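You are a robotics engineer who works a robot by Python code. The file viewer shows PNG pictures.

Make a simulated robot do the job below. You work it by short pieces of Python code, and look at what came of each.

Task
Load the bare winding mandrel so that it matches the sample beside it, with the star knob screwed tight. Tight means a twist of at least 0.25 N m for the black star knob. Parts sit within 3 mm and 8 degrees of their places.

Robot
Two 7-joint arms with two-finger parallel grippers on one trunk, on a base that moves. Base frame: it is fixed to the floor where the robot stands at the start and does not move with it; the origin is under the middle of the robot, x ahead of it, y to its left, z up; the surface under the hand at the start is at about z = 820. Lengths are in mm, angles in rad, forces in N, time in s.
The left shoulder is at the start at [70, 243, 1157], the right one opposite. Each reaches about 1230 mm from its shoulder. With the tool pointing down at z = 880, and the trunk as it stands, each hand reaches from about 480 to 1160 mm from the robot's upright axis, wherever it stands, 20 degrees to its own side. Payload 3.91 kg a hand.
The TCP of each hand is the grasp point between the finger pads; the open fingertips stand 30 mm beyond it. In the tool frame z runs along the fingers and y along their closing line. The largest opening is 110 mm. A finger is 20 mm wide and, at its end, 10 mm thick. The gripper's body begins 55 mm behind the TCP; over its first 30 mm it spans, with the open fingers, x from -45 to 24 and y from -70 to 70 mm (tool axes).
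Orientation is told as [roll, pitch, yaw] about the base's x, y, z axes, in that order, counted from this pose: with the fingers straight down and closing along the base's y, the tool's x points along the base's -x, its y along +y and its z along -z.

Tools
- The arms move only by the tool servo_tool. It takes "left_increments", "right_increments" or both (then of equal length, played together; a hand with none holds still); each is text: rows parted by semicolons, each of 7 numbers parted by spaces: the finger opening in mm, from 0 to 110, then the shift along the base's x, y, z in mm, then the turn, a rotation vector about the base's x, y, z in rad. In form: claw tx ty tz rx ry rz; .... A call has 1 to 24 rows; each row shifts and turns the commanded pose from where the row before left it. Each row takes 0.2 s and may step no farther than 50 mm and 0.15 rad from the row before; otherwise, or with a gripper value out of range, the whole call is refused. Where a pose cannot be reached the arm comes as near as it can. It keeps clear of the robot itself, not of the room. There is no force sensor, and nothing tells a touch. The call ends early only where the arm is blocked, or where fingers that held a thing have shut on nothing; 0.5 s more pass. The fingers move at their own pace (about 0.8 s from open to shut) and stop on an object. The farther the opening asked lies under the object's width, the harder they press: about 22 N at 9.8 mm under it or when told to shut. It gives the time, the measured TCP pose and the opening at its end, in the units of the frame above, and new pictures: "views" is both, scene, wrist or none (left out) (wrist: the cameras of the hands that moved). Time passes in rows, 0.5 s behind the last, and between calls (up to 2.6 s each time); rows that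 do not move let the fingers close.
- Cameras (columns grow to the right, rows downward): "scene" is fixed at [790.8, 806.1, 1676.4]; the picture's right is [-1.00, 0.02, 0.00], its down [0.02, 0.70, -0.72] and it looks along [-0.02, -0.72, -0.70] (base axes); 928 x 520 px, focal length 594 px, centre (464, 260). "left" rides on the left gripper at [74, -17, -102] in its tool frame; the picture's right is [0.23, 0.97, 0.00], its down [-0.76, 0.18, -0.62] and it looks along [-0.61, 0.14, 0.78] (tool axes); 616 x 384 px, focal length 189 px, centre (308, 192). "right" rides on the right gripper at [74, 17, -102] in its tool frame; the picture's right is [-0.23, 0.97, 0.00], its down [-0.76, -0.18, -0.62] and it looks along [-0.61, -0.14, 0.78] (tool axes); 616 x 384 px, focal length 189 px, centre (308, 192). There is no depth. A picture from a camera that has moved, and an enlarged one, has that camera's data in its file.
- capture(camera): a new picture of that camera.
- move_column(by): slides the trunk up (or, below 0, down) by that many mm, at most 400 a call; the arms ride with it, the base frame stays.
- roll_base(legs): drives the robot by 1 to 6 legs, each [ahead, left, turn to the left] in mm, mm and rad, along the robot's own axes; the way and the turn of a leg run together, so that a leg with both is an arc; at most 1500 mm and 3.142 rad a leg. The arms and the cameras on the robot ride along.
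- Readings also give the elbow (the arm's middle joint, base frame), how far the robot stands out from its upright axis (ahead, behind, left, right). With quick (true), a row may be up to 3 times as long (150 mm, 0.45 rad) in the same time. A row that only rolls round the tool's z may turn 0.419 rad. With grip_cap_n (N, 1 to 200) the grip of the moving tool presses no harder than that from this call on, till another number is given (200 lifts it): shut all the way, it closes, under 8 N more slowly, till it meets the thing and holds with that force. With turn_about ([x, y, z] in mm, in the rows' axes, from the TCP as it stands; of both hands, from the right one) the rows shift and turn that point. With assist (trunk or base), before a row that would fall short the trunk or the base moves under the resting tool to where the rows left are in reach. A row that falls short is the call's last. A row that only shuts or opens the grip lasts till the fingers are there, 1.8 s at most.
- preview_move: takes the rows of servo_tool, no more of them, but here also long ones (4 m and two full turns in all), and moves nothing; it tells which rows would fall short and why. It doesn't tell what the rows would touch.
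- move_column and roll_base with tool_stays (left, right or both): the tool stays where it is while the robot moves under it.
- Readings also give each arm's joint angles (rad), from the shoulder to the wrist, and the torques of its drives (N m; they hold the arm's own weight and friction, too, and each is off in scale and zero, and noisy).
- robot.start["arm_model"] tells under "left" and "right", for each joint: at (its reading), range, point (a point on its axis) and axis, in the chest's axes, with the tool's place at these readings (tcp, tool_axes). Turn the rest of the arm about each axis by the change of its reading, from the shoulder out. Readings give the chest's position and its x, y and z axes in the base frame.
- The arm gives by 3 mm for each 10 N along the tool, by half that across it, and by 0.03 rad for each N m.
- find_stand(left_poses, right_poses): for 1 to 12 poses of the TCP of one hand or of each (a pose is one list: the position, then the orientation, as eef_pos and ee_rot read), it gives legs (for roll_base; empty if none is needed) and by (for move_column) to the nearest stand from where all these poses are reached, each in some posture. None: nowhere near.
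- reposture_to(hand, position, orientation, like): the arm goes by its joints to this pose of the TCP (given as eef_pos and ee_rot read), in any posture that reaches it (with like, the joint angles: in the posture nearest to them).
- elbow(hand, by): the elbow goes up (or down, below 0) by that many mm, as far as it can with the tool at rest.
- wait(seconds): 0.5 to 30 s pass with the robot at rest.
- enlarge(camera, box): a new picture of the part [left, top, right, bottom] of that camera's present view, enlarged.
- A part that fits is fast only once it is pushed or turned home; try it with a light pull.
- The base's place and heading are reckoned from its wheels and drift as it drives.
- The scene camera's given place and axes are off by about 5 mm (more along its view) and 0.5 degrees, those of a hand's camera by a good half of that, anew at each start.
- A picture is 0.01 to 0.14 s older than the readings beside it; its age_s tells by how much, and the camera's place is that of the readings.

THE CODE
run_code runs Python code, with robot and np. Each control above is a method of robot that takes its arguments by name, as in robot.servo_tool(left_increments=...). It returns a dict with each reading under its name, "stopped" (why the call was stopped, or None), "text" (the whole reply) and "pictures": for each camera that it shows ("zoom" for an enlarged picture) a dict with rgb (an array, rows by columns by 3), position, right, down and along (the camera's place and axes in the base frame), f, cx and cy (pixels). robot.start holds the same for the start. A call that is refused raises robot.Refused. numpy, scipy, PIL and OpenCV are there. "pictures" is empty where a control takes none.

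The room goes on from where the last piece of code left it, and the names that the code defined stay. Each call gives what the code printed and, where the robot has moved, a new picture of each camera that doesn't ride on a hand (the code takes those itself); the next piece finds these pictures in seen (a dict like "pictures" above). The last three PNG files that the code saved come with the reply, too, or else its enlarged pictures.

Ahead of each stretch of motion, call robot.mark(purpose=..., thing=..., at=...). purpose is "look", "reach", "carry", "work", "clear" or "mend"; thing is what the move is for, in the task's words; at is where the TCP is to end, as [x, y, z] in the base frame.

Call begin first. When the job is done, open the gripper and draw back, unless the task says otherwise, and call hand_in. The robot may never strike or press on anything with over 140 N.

Request:
begin()

```text
The code runs in /workdir/runs/start0.
clock: 0.0
left_eef_pos: [537.5, 352.3, 1233.5]
left_ee_rot: [-0.001, 0.0, 0.0]
left_finger_gap: 109.8
left_joint angles: [-0.108, 2.224, 0.419, 2.196, 2.246, -1.393, 0.742]
left_joint torques: [20.25, 30.02, 12.74, -11.36, 0.17, 0.06, 0.18]
left_elbow: [137.4, 661.2, 1494.3]
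right_eef_pos: [736.9, -72.8, 1240.1]
right_ee_rot: [-0.003, 0.0, -0.001]
right_finger_gap: 109.9
right_joint angles: [1.66, 0.536, -1.15, 1.733, -1.414, 2.012, -1.894]
right_joint torques: [49.79, -6.17, 12.79, 2.22, 0.33, 0.14, -0.39]
right_elbow: [549.6, -489.7, 1215.4]
trunk travel left (down, up): [-602.0, 338.0]
robot x, y, heading: [3.4, -2.1, -0.001]
stands out: [795.0, 270.0, 765.0, 580.0]
chest position: [9.6, 2.0, 1156.3]
chest axes: [[1.0, 0.0, -0.0081], [0.0, 1.0, -0.0018], [0.0081, 0.0018, 1.0]]
at 0 s; pictures: scene
```

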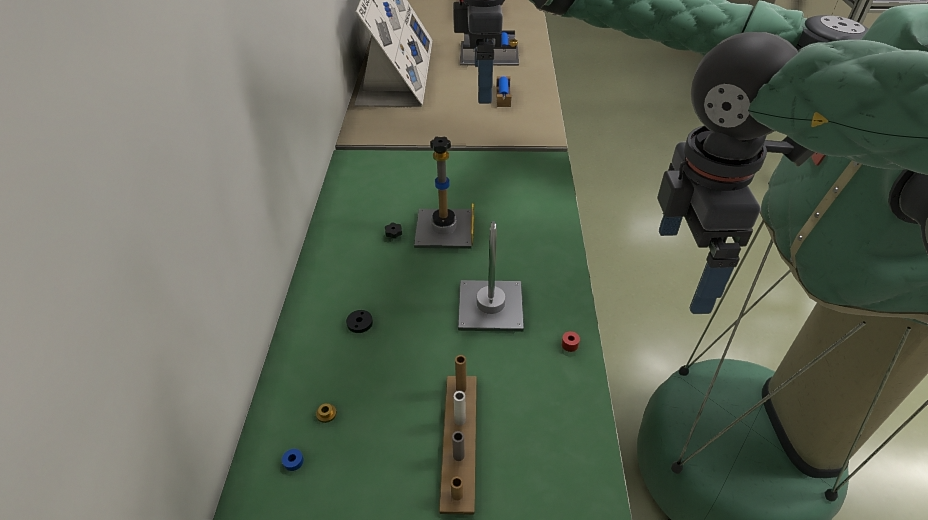

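```python
from PIL import Image
import json
print(robot.start.keys())
print(robot.start['arm_model'])
def save(p,name,s=1):
    im=Image.fromarray(np.asarray(p['rgb']).astype(np.uint8))
    if s!=1: im=im.resize((int(im.width*s),int(im.height*s)),Image.LANCZOS)
    im.save(name)
def meta(p): return {k:v for k,v in p.items() if k!='rgb'}
S0=robot.start['pictures']['scene']
print(meta(S0))
z=robot.enlarge(camera='scene',box=[370,125,510,255]); Z1=z['pictures']['zoom']; save(Z1,'z1.png'); print(meta(Z1),Z1['rgb'].shape)
L0=robot.capture(camera='left')['pictures']['left']; save(L0,'l0.png',2); print(meta(L0))
R0=robot.capture(camera='right')['pictures']['right']; save(R0,'r0.png',2); print(meta(R0))
```

```text
dict_keys(['stopped', 'text', 'clock', 'left_eef_pos', 'left_ee_rot', 'left_finger_gap', 'left_joint angles', 'left_joint torques', 'left_elbow', 'right_eef_pos', 'right_ee_rot', 'right_finger_gap', 'right_joint angles', 'right_joint torques', 'right_elbow', 'trunk travel left (down, up)', 'robot x, y, heading', 'stands out', 'chest position', 'chest axes', 'pictures', 'arm_model'])
{'left': {'at': [-0.10769, 2.22425, 0.4187, 2.19545, 2.24641, -1.39225, 0.74246], 'range': [[-1.15192, 2.96706], [-0.40143, 2.56563], [-2.56563, 2.56563], [0.03491, 2.51327], [-2.86234, 2.86234], [-2.00713, 2.00713], [-3.00197, 3.00197]], 'point': [[60.6, 153.8, 1.5], [60.6, 240.4, 1.7], [70.4, 369.1, 100.0], [128.2, 660.0, 338.1], [266.8, 572.4, 334.5], [514.0, 346.8, 277.4], [514.8, 346.9, 222.4]], 'axis': [[0.0, -1.0, -0.0018], [0.995, 0.0002, -0.0995], [-0.0605, -0.7929, -0.6063], [0.3324, 0.5568, -0.7612], [-0.7281, 0.6645, 0.1681], [-0.6756, -0.7371, -0.0126], [-0.0156, -0.0027, 0.9999]], 'slides': [False, False, False, False, False, False, False], 'tcp': [516.9, 347.3, 87.5], 'tool_axes':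 [[-0.9999, -0.0005, -0.0156], [-0.0005, 1.0, 0.0027], [0.0156, 0.0027, -0.9999]]}, 'right': {'at': [1.66016, 0.53651, -1.15052, 1.73329, -1.41354, 2.01202, -1.89438], 'range': [[-1.15192, 2.96706], [-0.40143, 2.56563], [-2.56563, 2.56563], [0.03491, 2.51327], [-2.86234, 2.86234], [-2.00713, 2.00713], [-3.00197, 3.00197]], 'point': [[60.6, -158.0, 0.9], [60.6, -244.6, 0.8], [199.4, -327.5, 14.2], [539.0, -492.0, 62.3], [617.7, -369.2, 137.3], [713.1, -78.6, 284.5], [713.9, -78.4, 229.5]], 'axis': [[0.0, -1.0, -0.0018], [0.0973, 0.0018, -0.9953], [0.8554, -0.5113, 0.0827], [-0.2963, -0.3522, 0.8878], [0.2808, 0.8563, 0.4335], [-0.948, 0.3179, -0.0139], [0.0154, 0.0023, -0.9999]], 'slides': [False, False, False, False, False, False, False], 'tcp': [716.0, -78.1, 94.5], 'tool_axes': [[-0.9999, 0.0001, -0.0154], [0.0, 1.0, 0.0023], [0.0154, 0.0023, -0.9999]]}}
{'position': array([ 790.8,  806.1, 1676.4]), 'right': array([-0.9997,  0.0239,  0.    ]), 'down': array([ 0.0167,  0.6975, -0.7164]), 'along': array([-0.0171, -0.7162, -0.6977]), 'f': 593.6, 'cx': 464.0, 'cy': 260.0, 'age_s': 0.043}
{'position': array([ 790.8,  806.1, 1676.4]), 'right': array([-0.9997,  0.0239,  0.    ]), 'down': array([ 0.0167,  0.6975, -0.7164]), 'along': array([-0.0171, -0.7162, -0.6977]), 'f': 2374.3, 'cx': 560.0, 'cy': 540.0, 'age_s': 0.043} (520, 928, 3)
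{'position': array([ 462.9,  335.3, 1336.7]), 'right': array([-2.286e-01,  9.735e-01, -5.000e-04]), 'down': array([0.7622, 0.1793, 0.622 ]), 'along': array([ 0.6056,  0.1418, -0.7831]), 'f': 188.7, 'cx': 308.0, 'cy': 192.0, 'age_s': 0.022}
{'position': array([ 661.5,  -56. , 1341.9]), 'right': array([ 0.2283,  0.9736, -0.0023]), 'down': array([ 0.7618, -0.1771,  0.6231]), 'along': array([ 0.6063, -0.144 , -0.7822]), 'f': 188.7, 'cx': 308.0, 'cy': 192.0, 'age_s': 0.025}
at 0 s; pictures: z1.png, l0.png, r0.png
```

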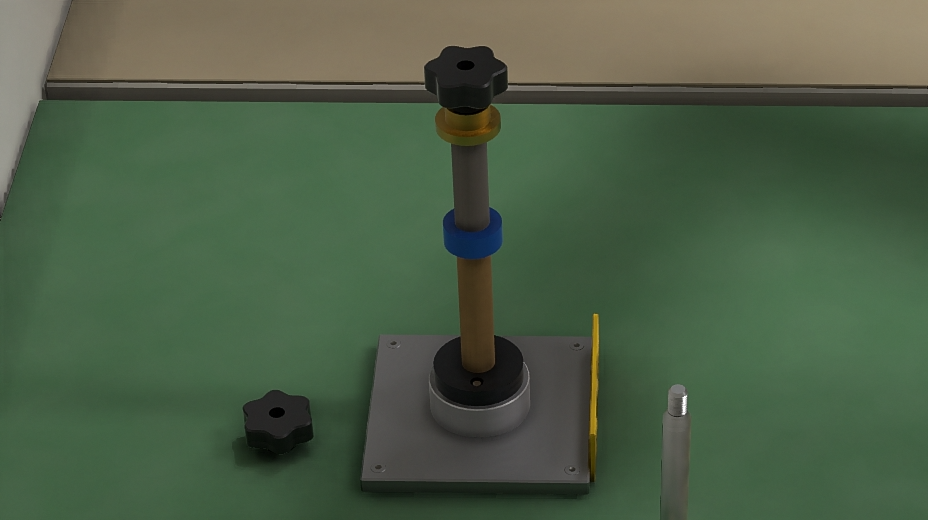

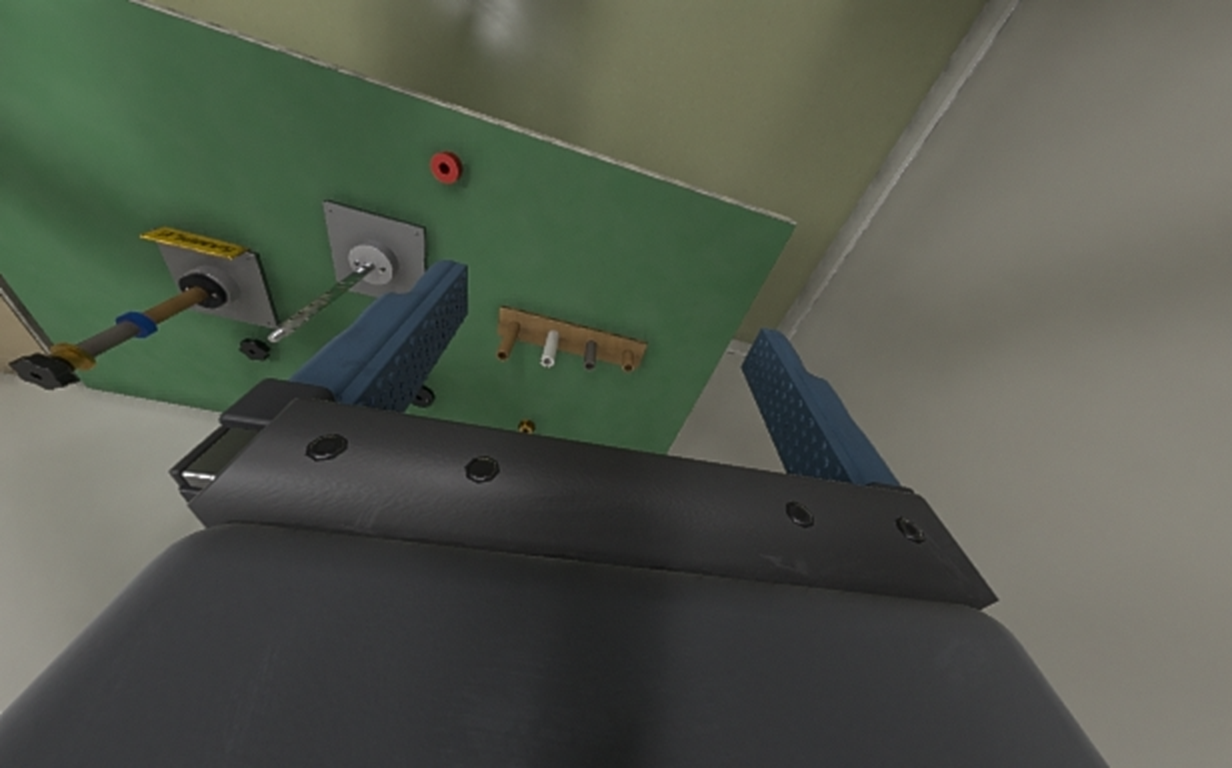

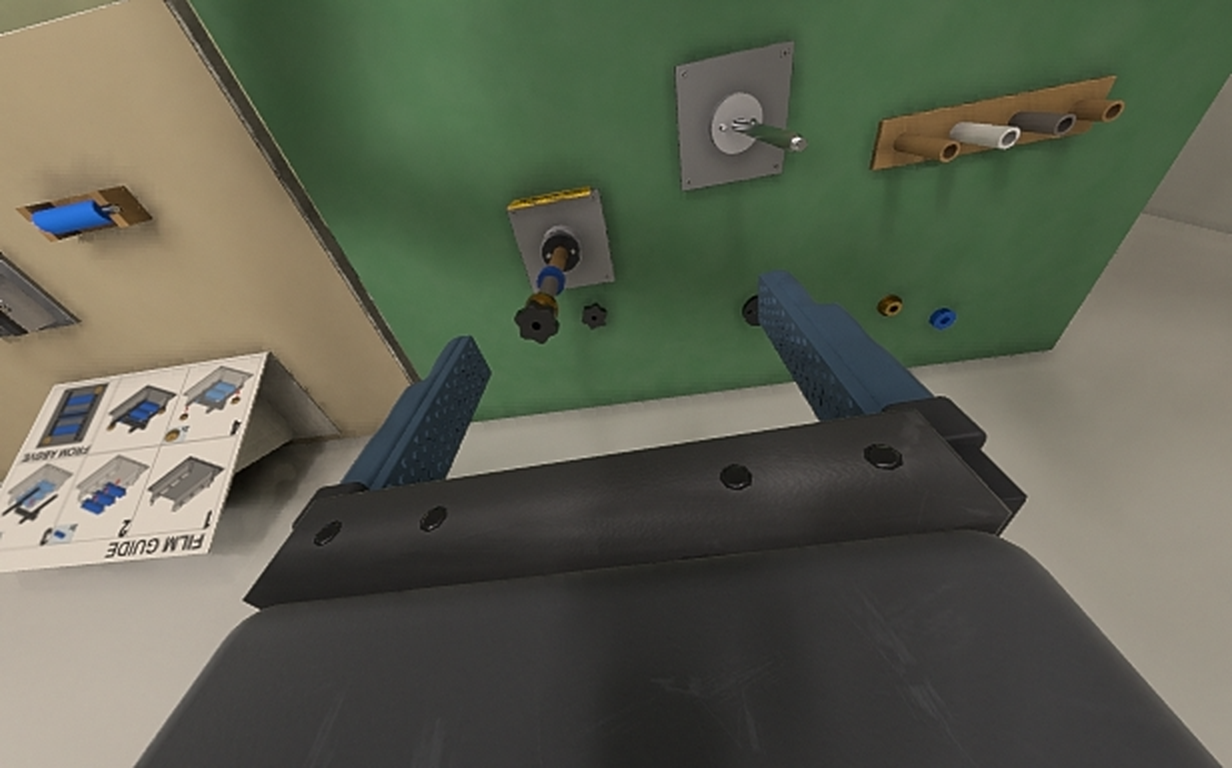

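```python
def zoom(cam,box,name=None):
    p=robot.enlarge(camera=cam,box=box)['pictures']['zoom']
    if name: save(p,name)
    return p
ZM=zoom('scene',[410,215,580,335],'z1.png'); print(meta(ZM))
ZT=zoom('scene',[380,345,540,520],'z2.png'); print(meta(ZT))
ZP=zoom('scene',[260,300,400,480],'z3.png'); print(meta(ZP))
```

```text
{'position': array([ 790.8,  806.1, 1676.4]), 'right': array([-0.9997,  0.0239,  0.    ]), 'down': array([ 0.0167,  0.6975, -0.7164]), 'along': array([-0.0171, -0.7162, -0.6977]), 'f': 2572.1, 'cx': 329.7, 'cy': 195.0, 'age_s': 0.043}
{'position': array([ 790.8,  806.1, 1676.4]), 'right': array([-0.9997,  0.0239,  0.    ]), 'down': array([ 0.0167,  0.6975, -0.7164]), 'along': array([-0.0171, -0.7162, -0.6977]), 'f': 1763.7, 'cx': 475.9, 'cy': -252.6, 'age_s': 0.043}
{'position': array([ 790.8,  806.1, 1676.4]), 'right': array([-0.9997,  0.0239,  0.    ]), 'down': array([ 0.0167,  0.6975, -0.7164]), 'along': array([-0.0171, -0.7162, -0.6977]), 'f': 1714.7, 'cx': 851.1, 'cy': -115.6, 'age_s': 0.043}
at 0 s; pictures: z1.png, z2.png, z3.png
```

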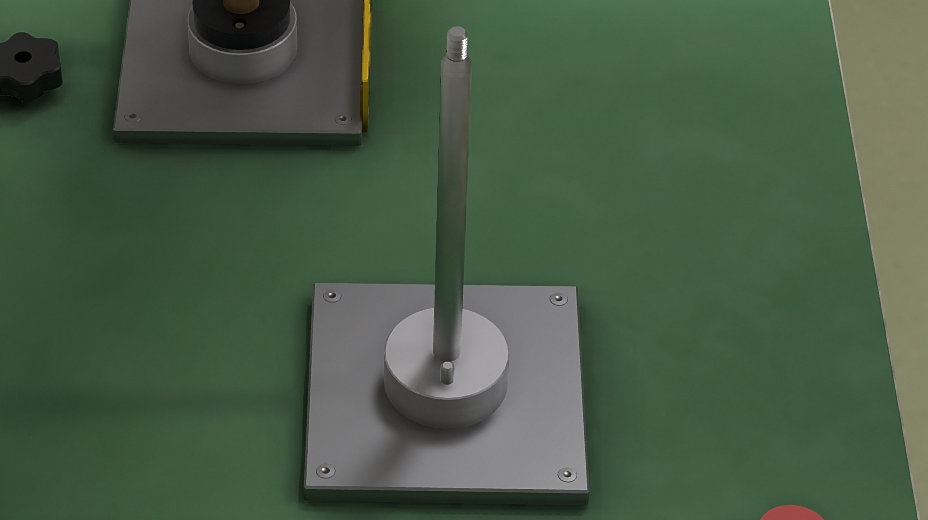

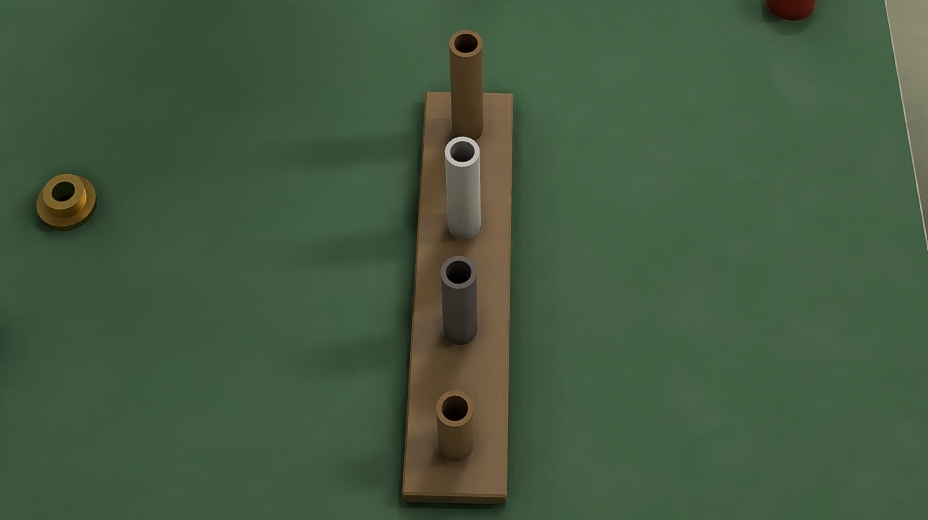

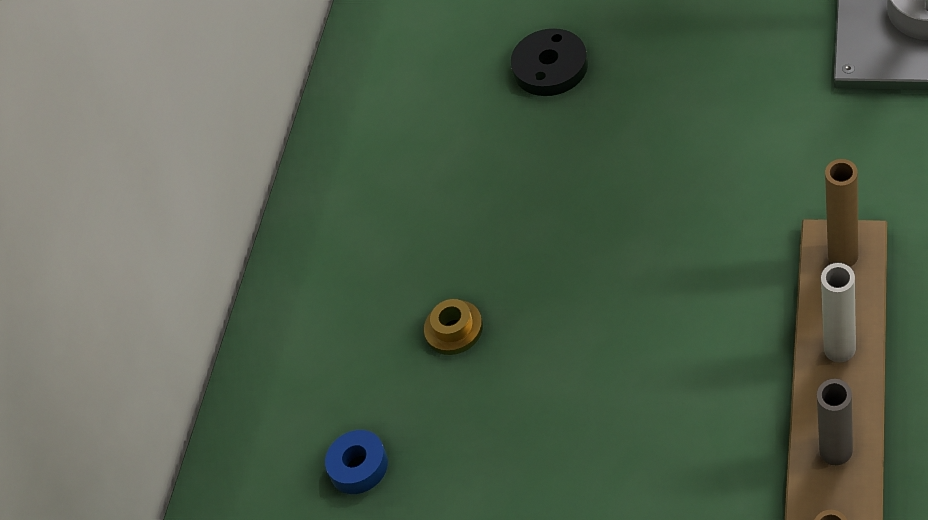

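```python
ZR1=zoom('right',[330,15,420,100],'z1.png'); print(meta(ZR1),ZR1['rgb'].shape)
ZR2=zoom('right',[240,90,320,180],'z2.png'); print(meta(ZR2))
ZL1=zoom('left',[0,90,150,210],'z3.png'); print(meta(ZL1))
for n in ['z1.png','z2.png','z3.png']:
    im=Image.open(n); im.resize((im.width*2,im.height*2),Image.LANCZOS).save(n)
```

```text
{'position': array([ 661.5,  -56. , 1341.9]), 'right': array([ 0.2283,  0.9736, -0.0023]), 'down': array([ 0.7618, -0.1771,  0.6231]), 'along': array([ 0.6063, -0.144 , -0.7822]), 'f': 852.3, 'cx': 5.3, 'cy': 799.6, 'age_s': 0.025} (384, 616, 3)
{'position': array([ 661.5,  -56. , 1341.9]), 'right': array([ 0.2283,  0.9736, -0.0023]), 'down': array([ 0.7618, -0.1771,  0.6231]), 'along': array([ 0.6063, -0.144 , -0.7822]), 'f': 804.9, 'cx': 427.5, 'cy': 435.2, 'age_s': 0.025}
{'position': array([ 462.9,  335.3, 1336.7]), 'right': array([-2.286e-01,  9.735e-01, -5.000e-04]), 'down': array([0.7622, 0.1793, 0.622 ]), 'along': array([ 0.6056,  0.1418, -0.7831]), 'f': 603.7, 'cx': 985.6, 'cy': 326.4, 'age_s': 0.022}
at 0 s; pictures: z1.png, z2.png, z3.png
```

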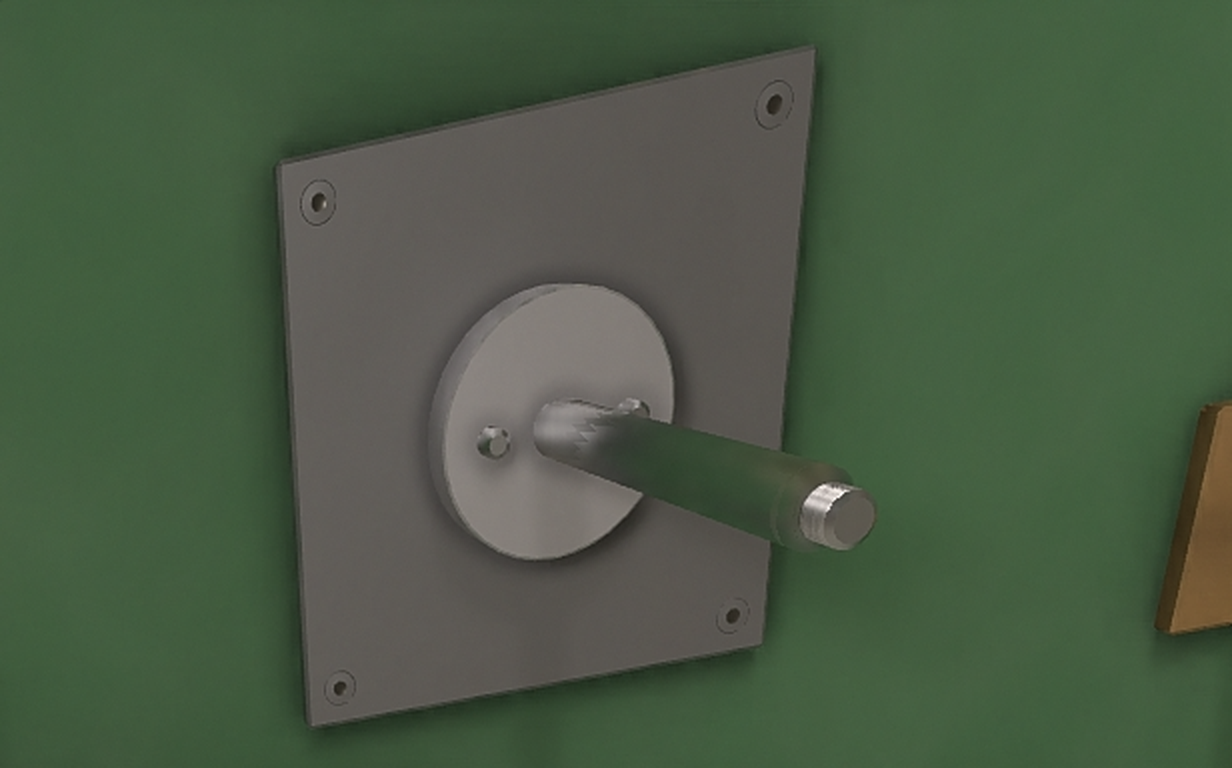

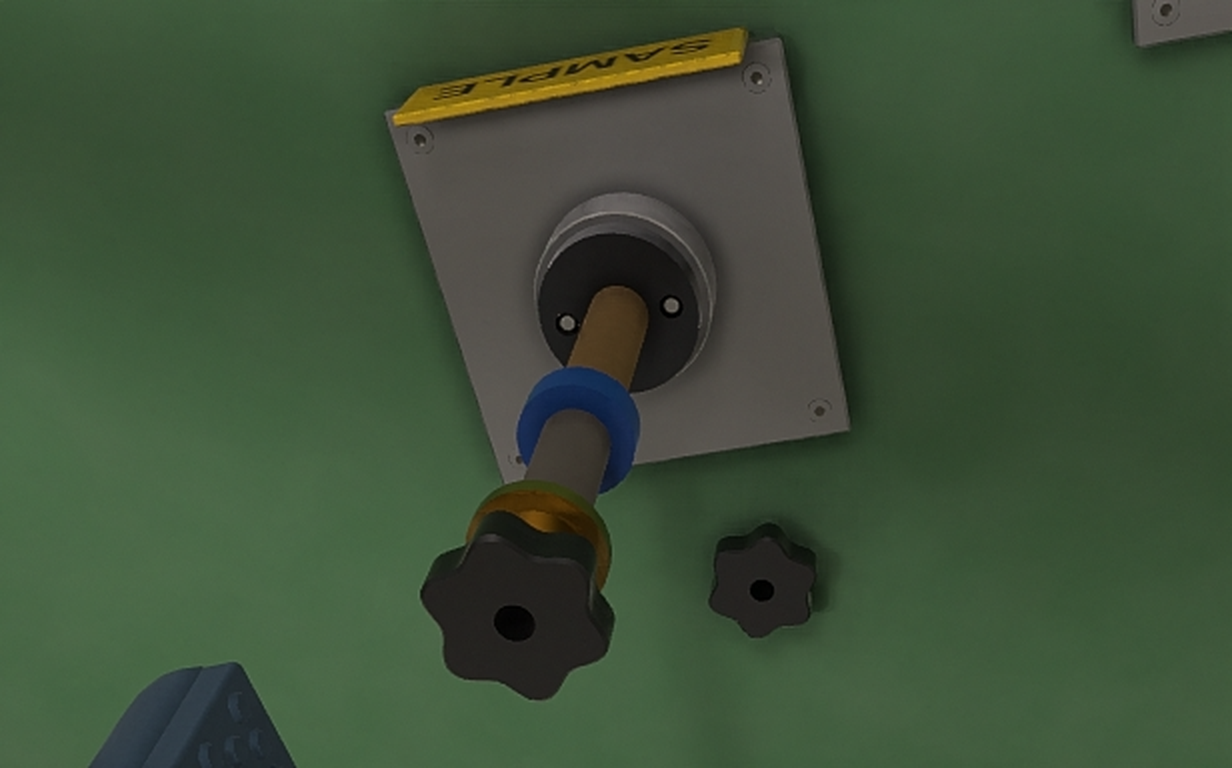

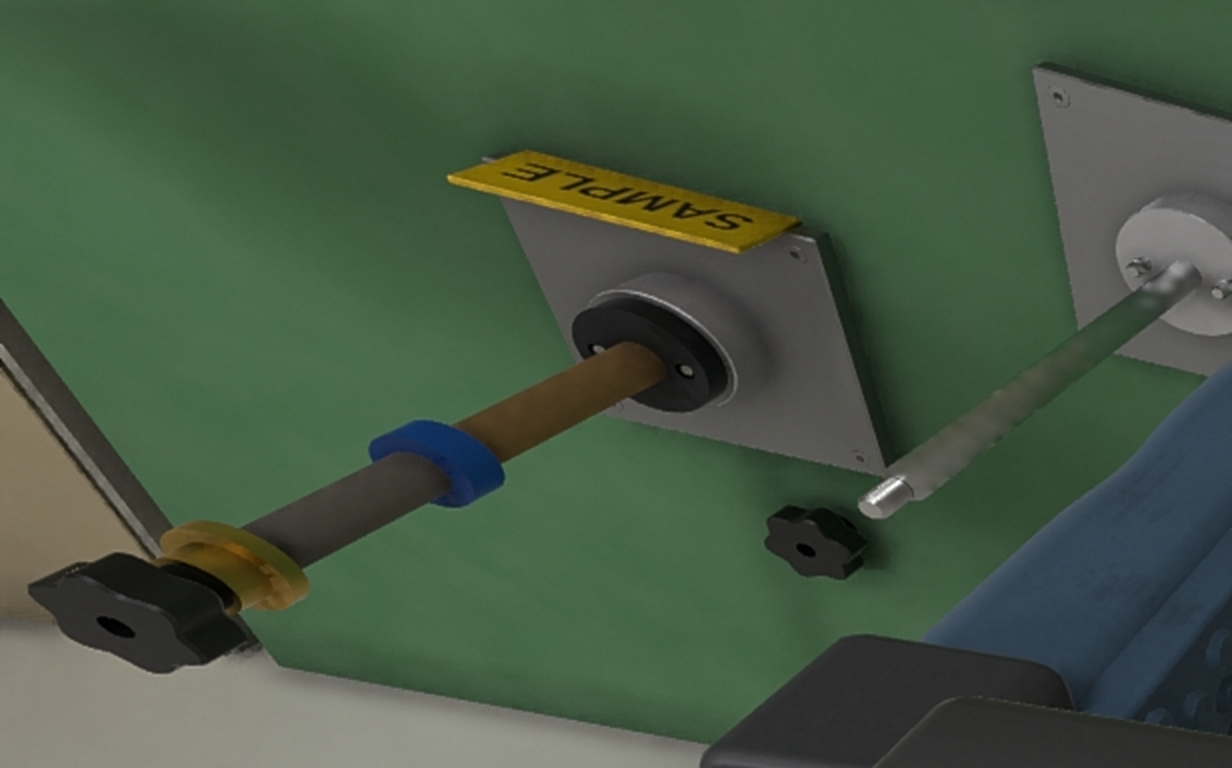

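```python
def ray(p,u,v):
    d=np.array(p['along'])+np.array(p['right'])*(u-p['cx'])/p['f']+np.array(p['down'])*(v-p['cy'])/p['f']
    return np.array(p['position'],float),d/np.linalg.norm(d)
def proj(p,X):
    d=np.array(X,float)-p['position']
    z=d@p['along']
    return np.stack([p['cx']+p['f']*(d@p['right'])/z,p['cy']+p['f']*(d@p['down'])/z],-1)
def onz(p,u,v,z):
    o,d=ray(p,u,v); return o+d*(z-o[2])/d[2]
def tri(obs):
    A=np.zeros((3,3));b=np.zeros(3);rs=[]
    for p,u,v in obs:
        o,d=ray(p,u,v);M=np.eye(3)-np.outer(d,d);A+=M;b+=M@o;rs.append((M,o))
    X=np.linalg.solve(A,b)
    return X,[round(float(np.linalg.norm(M@(X-o))),1) for M,o in rs]
np.set_printoptions(precision=2,suppress=True,linewidth=150)
print('tip',tri([(ZM,457,32),(ZR1,850/2,518/2),(ZL1,872/2,507/2)]))
print('screw -x -y',tri([(ZM,558,298),(ZR1,318/2,202/2),(ZL1,1058/2,96/2)]))
print('screw -x +y',tri([(ZM,567,474),(ZR1,774/2,104/2)]))
print('screw +x +y',tri([(ZM,325,470),(ZR1,732/2,616/2)]))
print('screw +x -y',tri([(ZM,332,295),(ZR1,340/2,688/2)]))
print('knob',tri([(Z1,277,412),(ZR2,762/2,590/2),(ZL1,806/2,550/2)]))
print('sample knob',tri([(Z1,465.5,65),(ZR2,515/2,623/2),(ZL1,116/2,626/2)]))
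print('sample pin',tri([(Z1,476.5,383),(ZR2,671/2,306/2),(ZL1,686/2,371/2)]))
A=zoom('scene',[365,127,519,213],'z1.png')
B=zoom('scene',[365,175,519,261],'z2.png')
C=zoom('scene',[283,278,437,364],'z3.png')
```

```text
tip (array([ 722.8 ,   60.52, 1032.38]), [3.0, 1.1, 3.1])
screw -x -y (array([668.22,  12.92, 832.21]), [3.2, 2.5, 4.1])
screw -x +y (array([675.57, 114.3 , 836.25]), [1.3, 1.3])
screw +x +y (array([777.26, 108.42, 834.99]), [1.2, 1.2])
screw +x -y (array([771.29,   7.14, 835.38]), [0.6, 0.6])
knob (array([ 919.27, -151.67,  839.51]), [2.0, 1.8, 2.8])
sample knob (array([ 811.56, -166.84, 1043.94]), [2.7, 1.3, 2.0])
sample pin (array([ 811.6 , -149.91,  858.71]), [2.3, 1.3, 2.6])
at 0 s; pictures: z1.png, z2.png, z3.png
```

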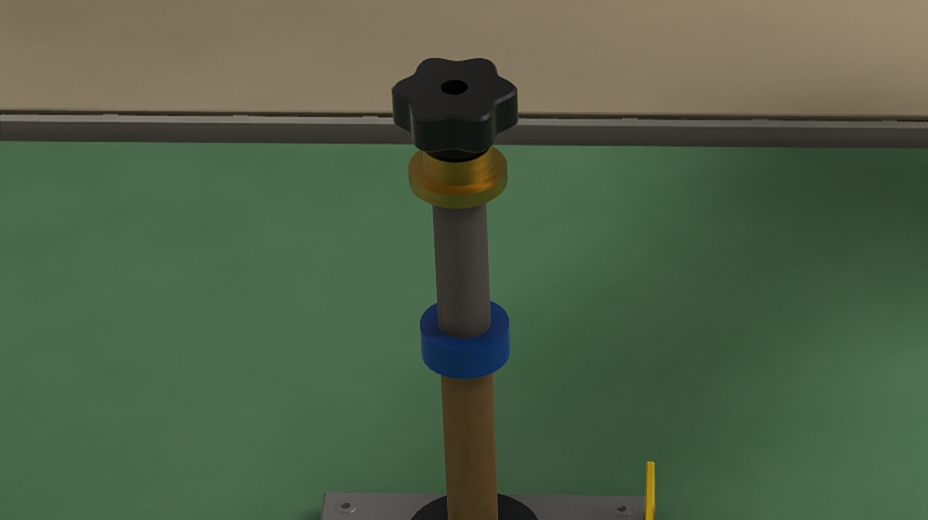

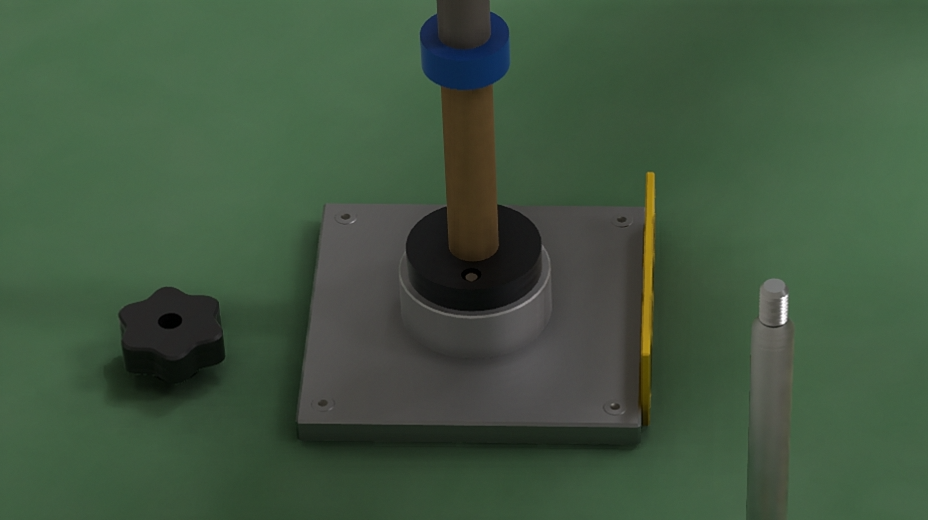

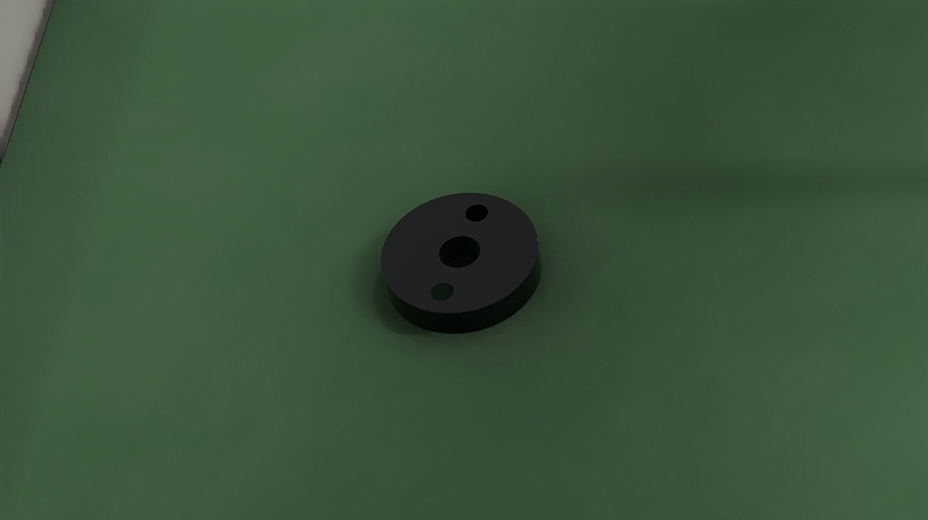

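```python
ZR3=zoom('right',[430,20,570,107]); save(ZR3,'z1.png',2)
ZL3=zoom('left',[236,145,338,222]); save(ZL3,'z2.png',2)
ZR4=zoom('right',[365,115,490,193]); save(ZR4,'z3.png',2)
```

```text
at 0 s; pictures: z1.png, z2.png, z3.png
```

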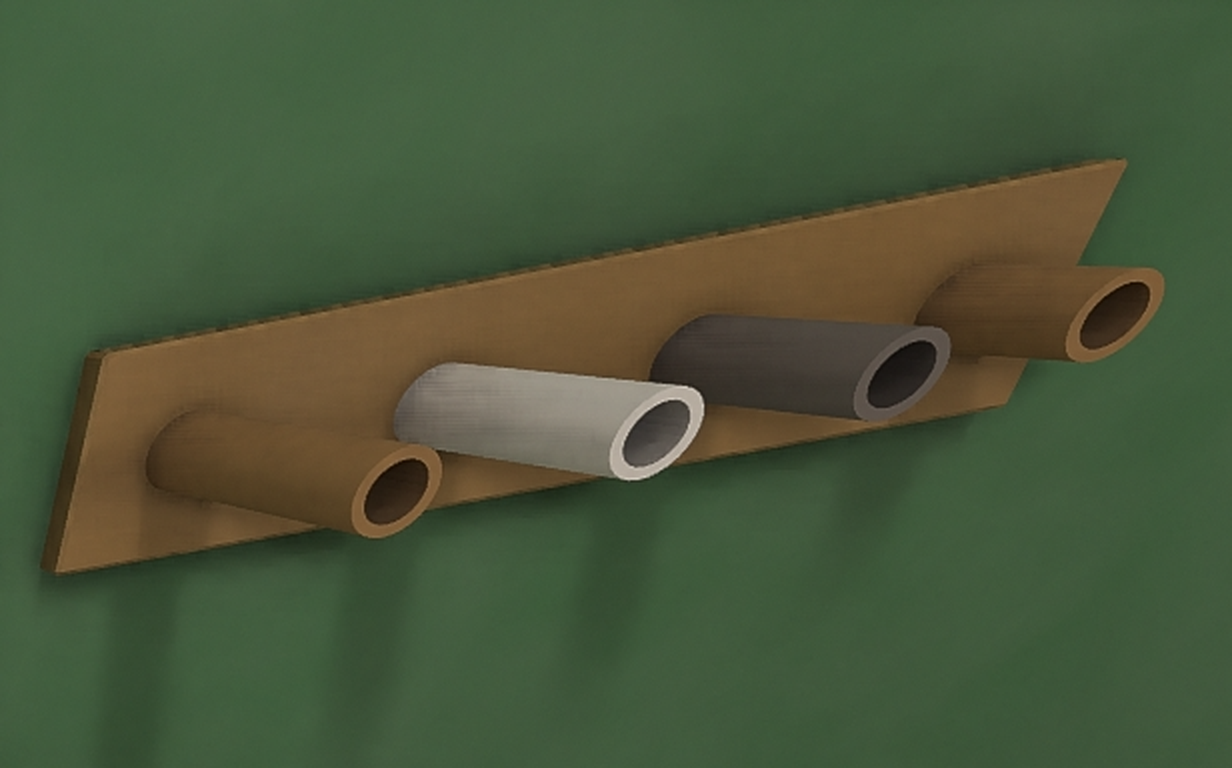

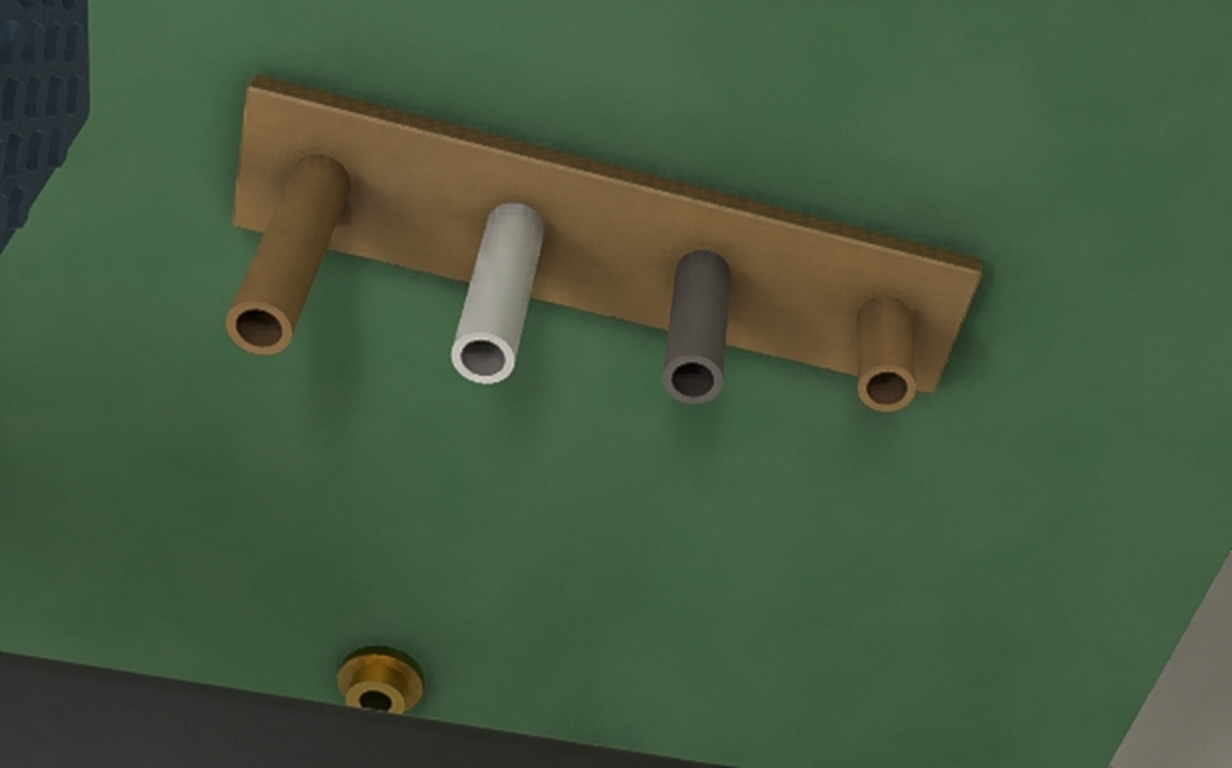

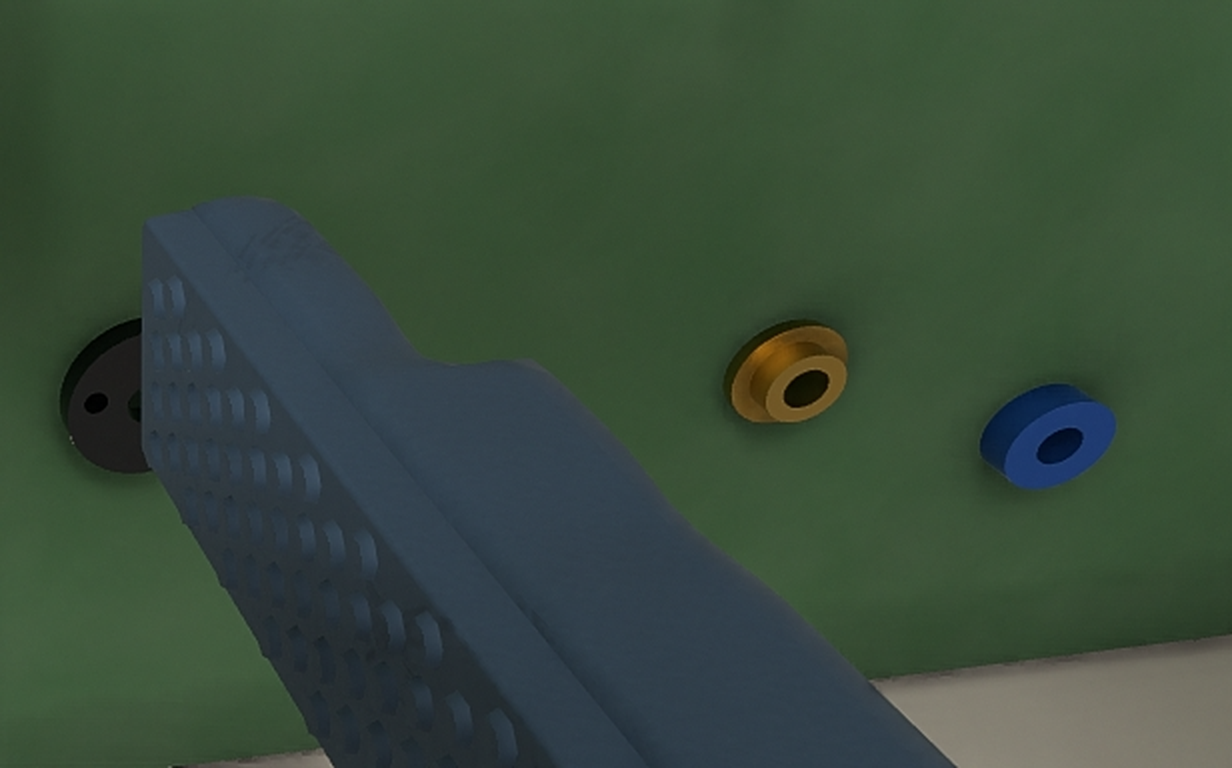

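```python
G1=zoom('scene',[600,100,850,330],'z1.png')
G2=zoom('scene',[400,0,580,110],'z2.png')
ZL2=zoom('left',[125,70,245,180]); save(ZL2,'z3.png',2)
```

```text
at 0 s; pictures: z1.png, z2.png, z3.png
```

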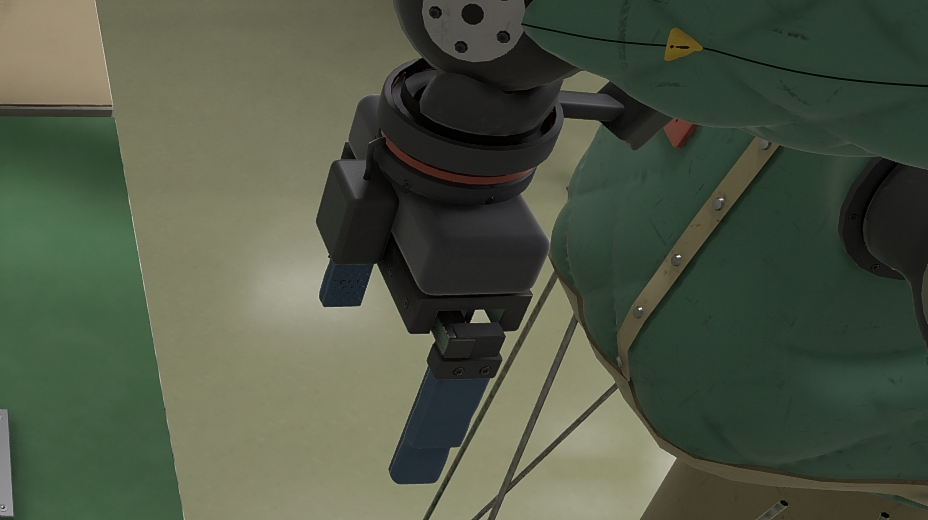

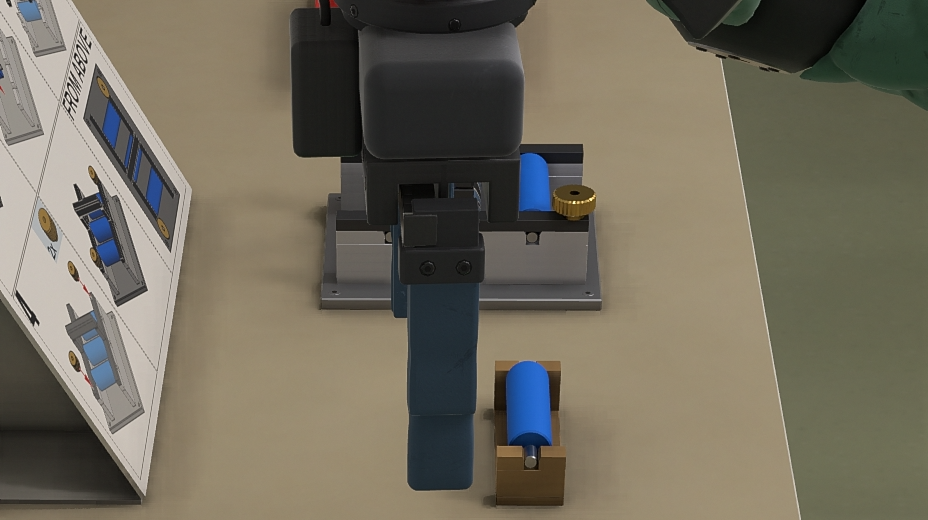

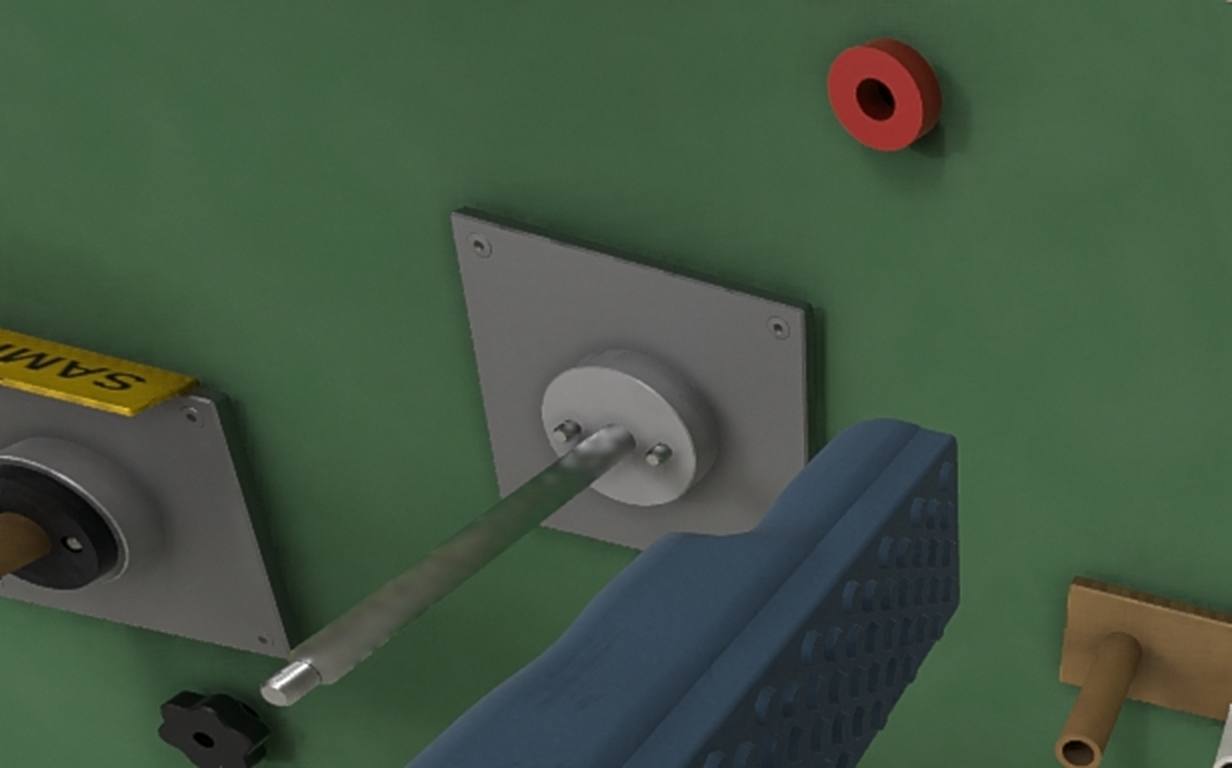

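```python
from scipy.spatial.transform import Rotation as Rot
from scipy.optimize import least_squares
from PIL import ImageDraw
R0M=np.diag([-1.,1,-1])
def Rtool(rpy): return Rot.from_euler('xyz',rpy).as_matrix()@R0M
def pose(r,h): return np.array(r[h+'_eef_pos'],float),Rtool(r[h+'_ee_rot'])
st=robot.start
for h,P in (('left',L0),('right',R0)):
    p,R=pose(st,h)
    print(h,R.T@(P['position']-p),np.round(R.T@P['right'],4).tolist(),np.round(R.T@P['down'],4).tolist(),np.round(R.T@P['along'],4).tolist())
c=robot.capture(camera='left'); print(c.keys()); print(c['text'])
FT={}
ims=[]
for h,P in (('left',L0),('right',R0)):
    p,R=pose(st,h)
    for s in (-1,1):
        u,v=proj(P,p+R@[0,55*s,22])
        z=zoom(h,[int(u-51),int(v-32),int(u+51),int(v+32)]);FT[h,s]=z
        im=Image.fromarray(np.clip(z['rgb']*1.5,0,255).astype(np.uint8)).crop((158,0,458,384)).resize((600,768),Image.LANCZOS)
        d=ImageDraw.Draw(im)
        for q in ([10,55*s,30],[-10,55*s,30],[10,55*s,0],[-10,55*s,0],[10,55*s,15],[-10,55*s,15]):
            a,b=proj(z,p+R@q); a=(a-158)*2;b*=2; d.ellipse([a-2,b-2,a+2,b+2],fill='red')
        ims.append(im)
for k in (0,1):
    W=Image.new('RGB',(1200,768));W.paste(ims[2*k],(0,0));W.paste(ims[2*k+1],(600,0));W.save(f'z{k+1}.png')
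```

```text
left [  74.6   -17.1  -103.18] [0.2286, 0.9735, -0.0005] [-0.7622, 0.1787, -0.6222] [-0.6056, 0.1426, 0.783]
right [  75.42   16.42 -101.85] [-0.2273, 0.9738, -0.0006] [-0.762, -0.1782, -0.6226] [-0.6064, -0.141, 0.7826]
dict_keys(['stopped', 'text', 'taken', 'pictures'])
taken
at 0 s; pictures: z1.png, z2.png
```

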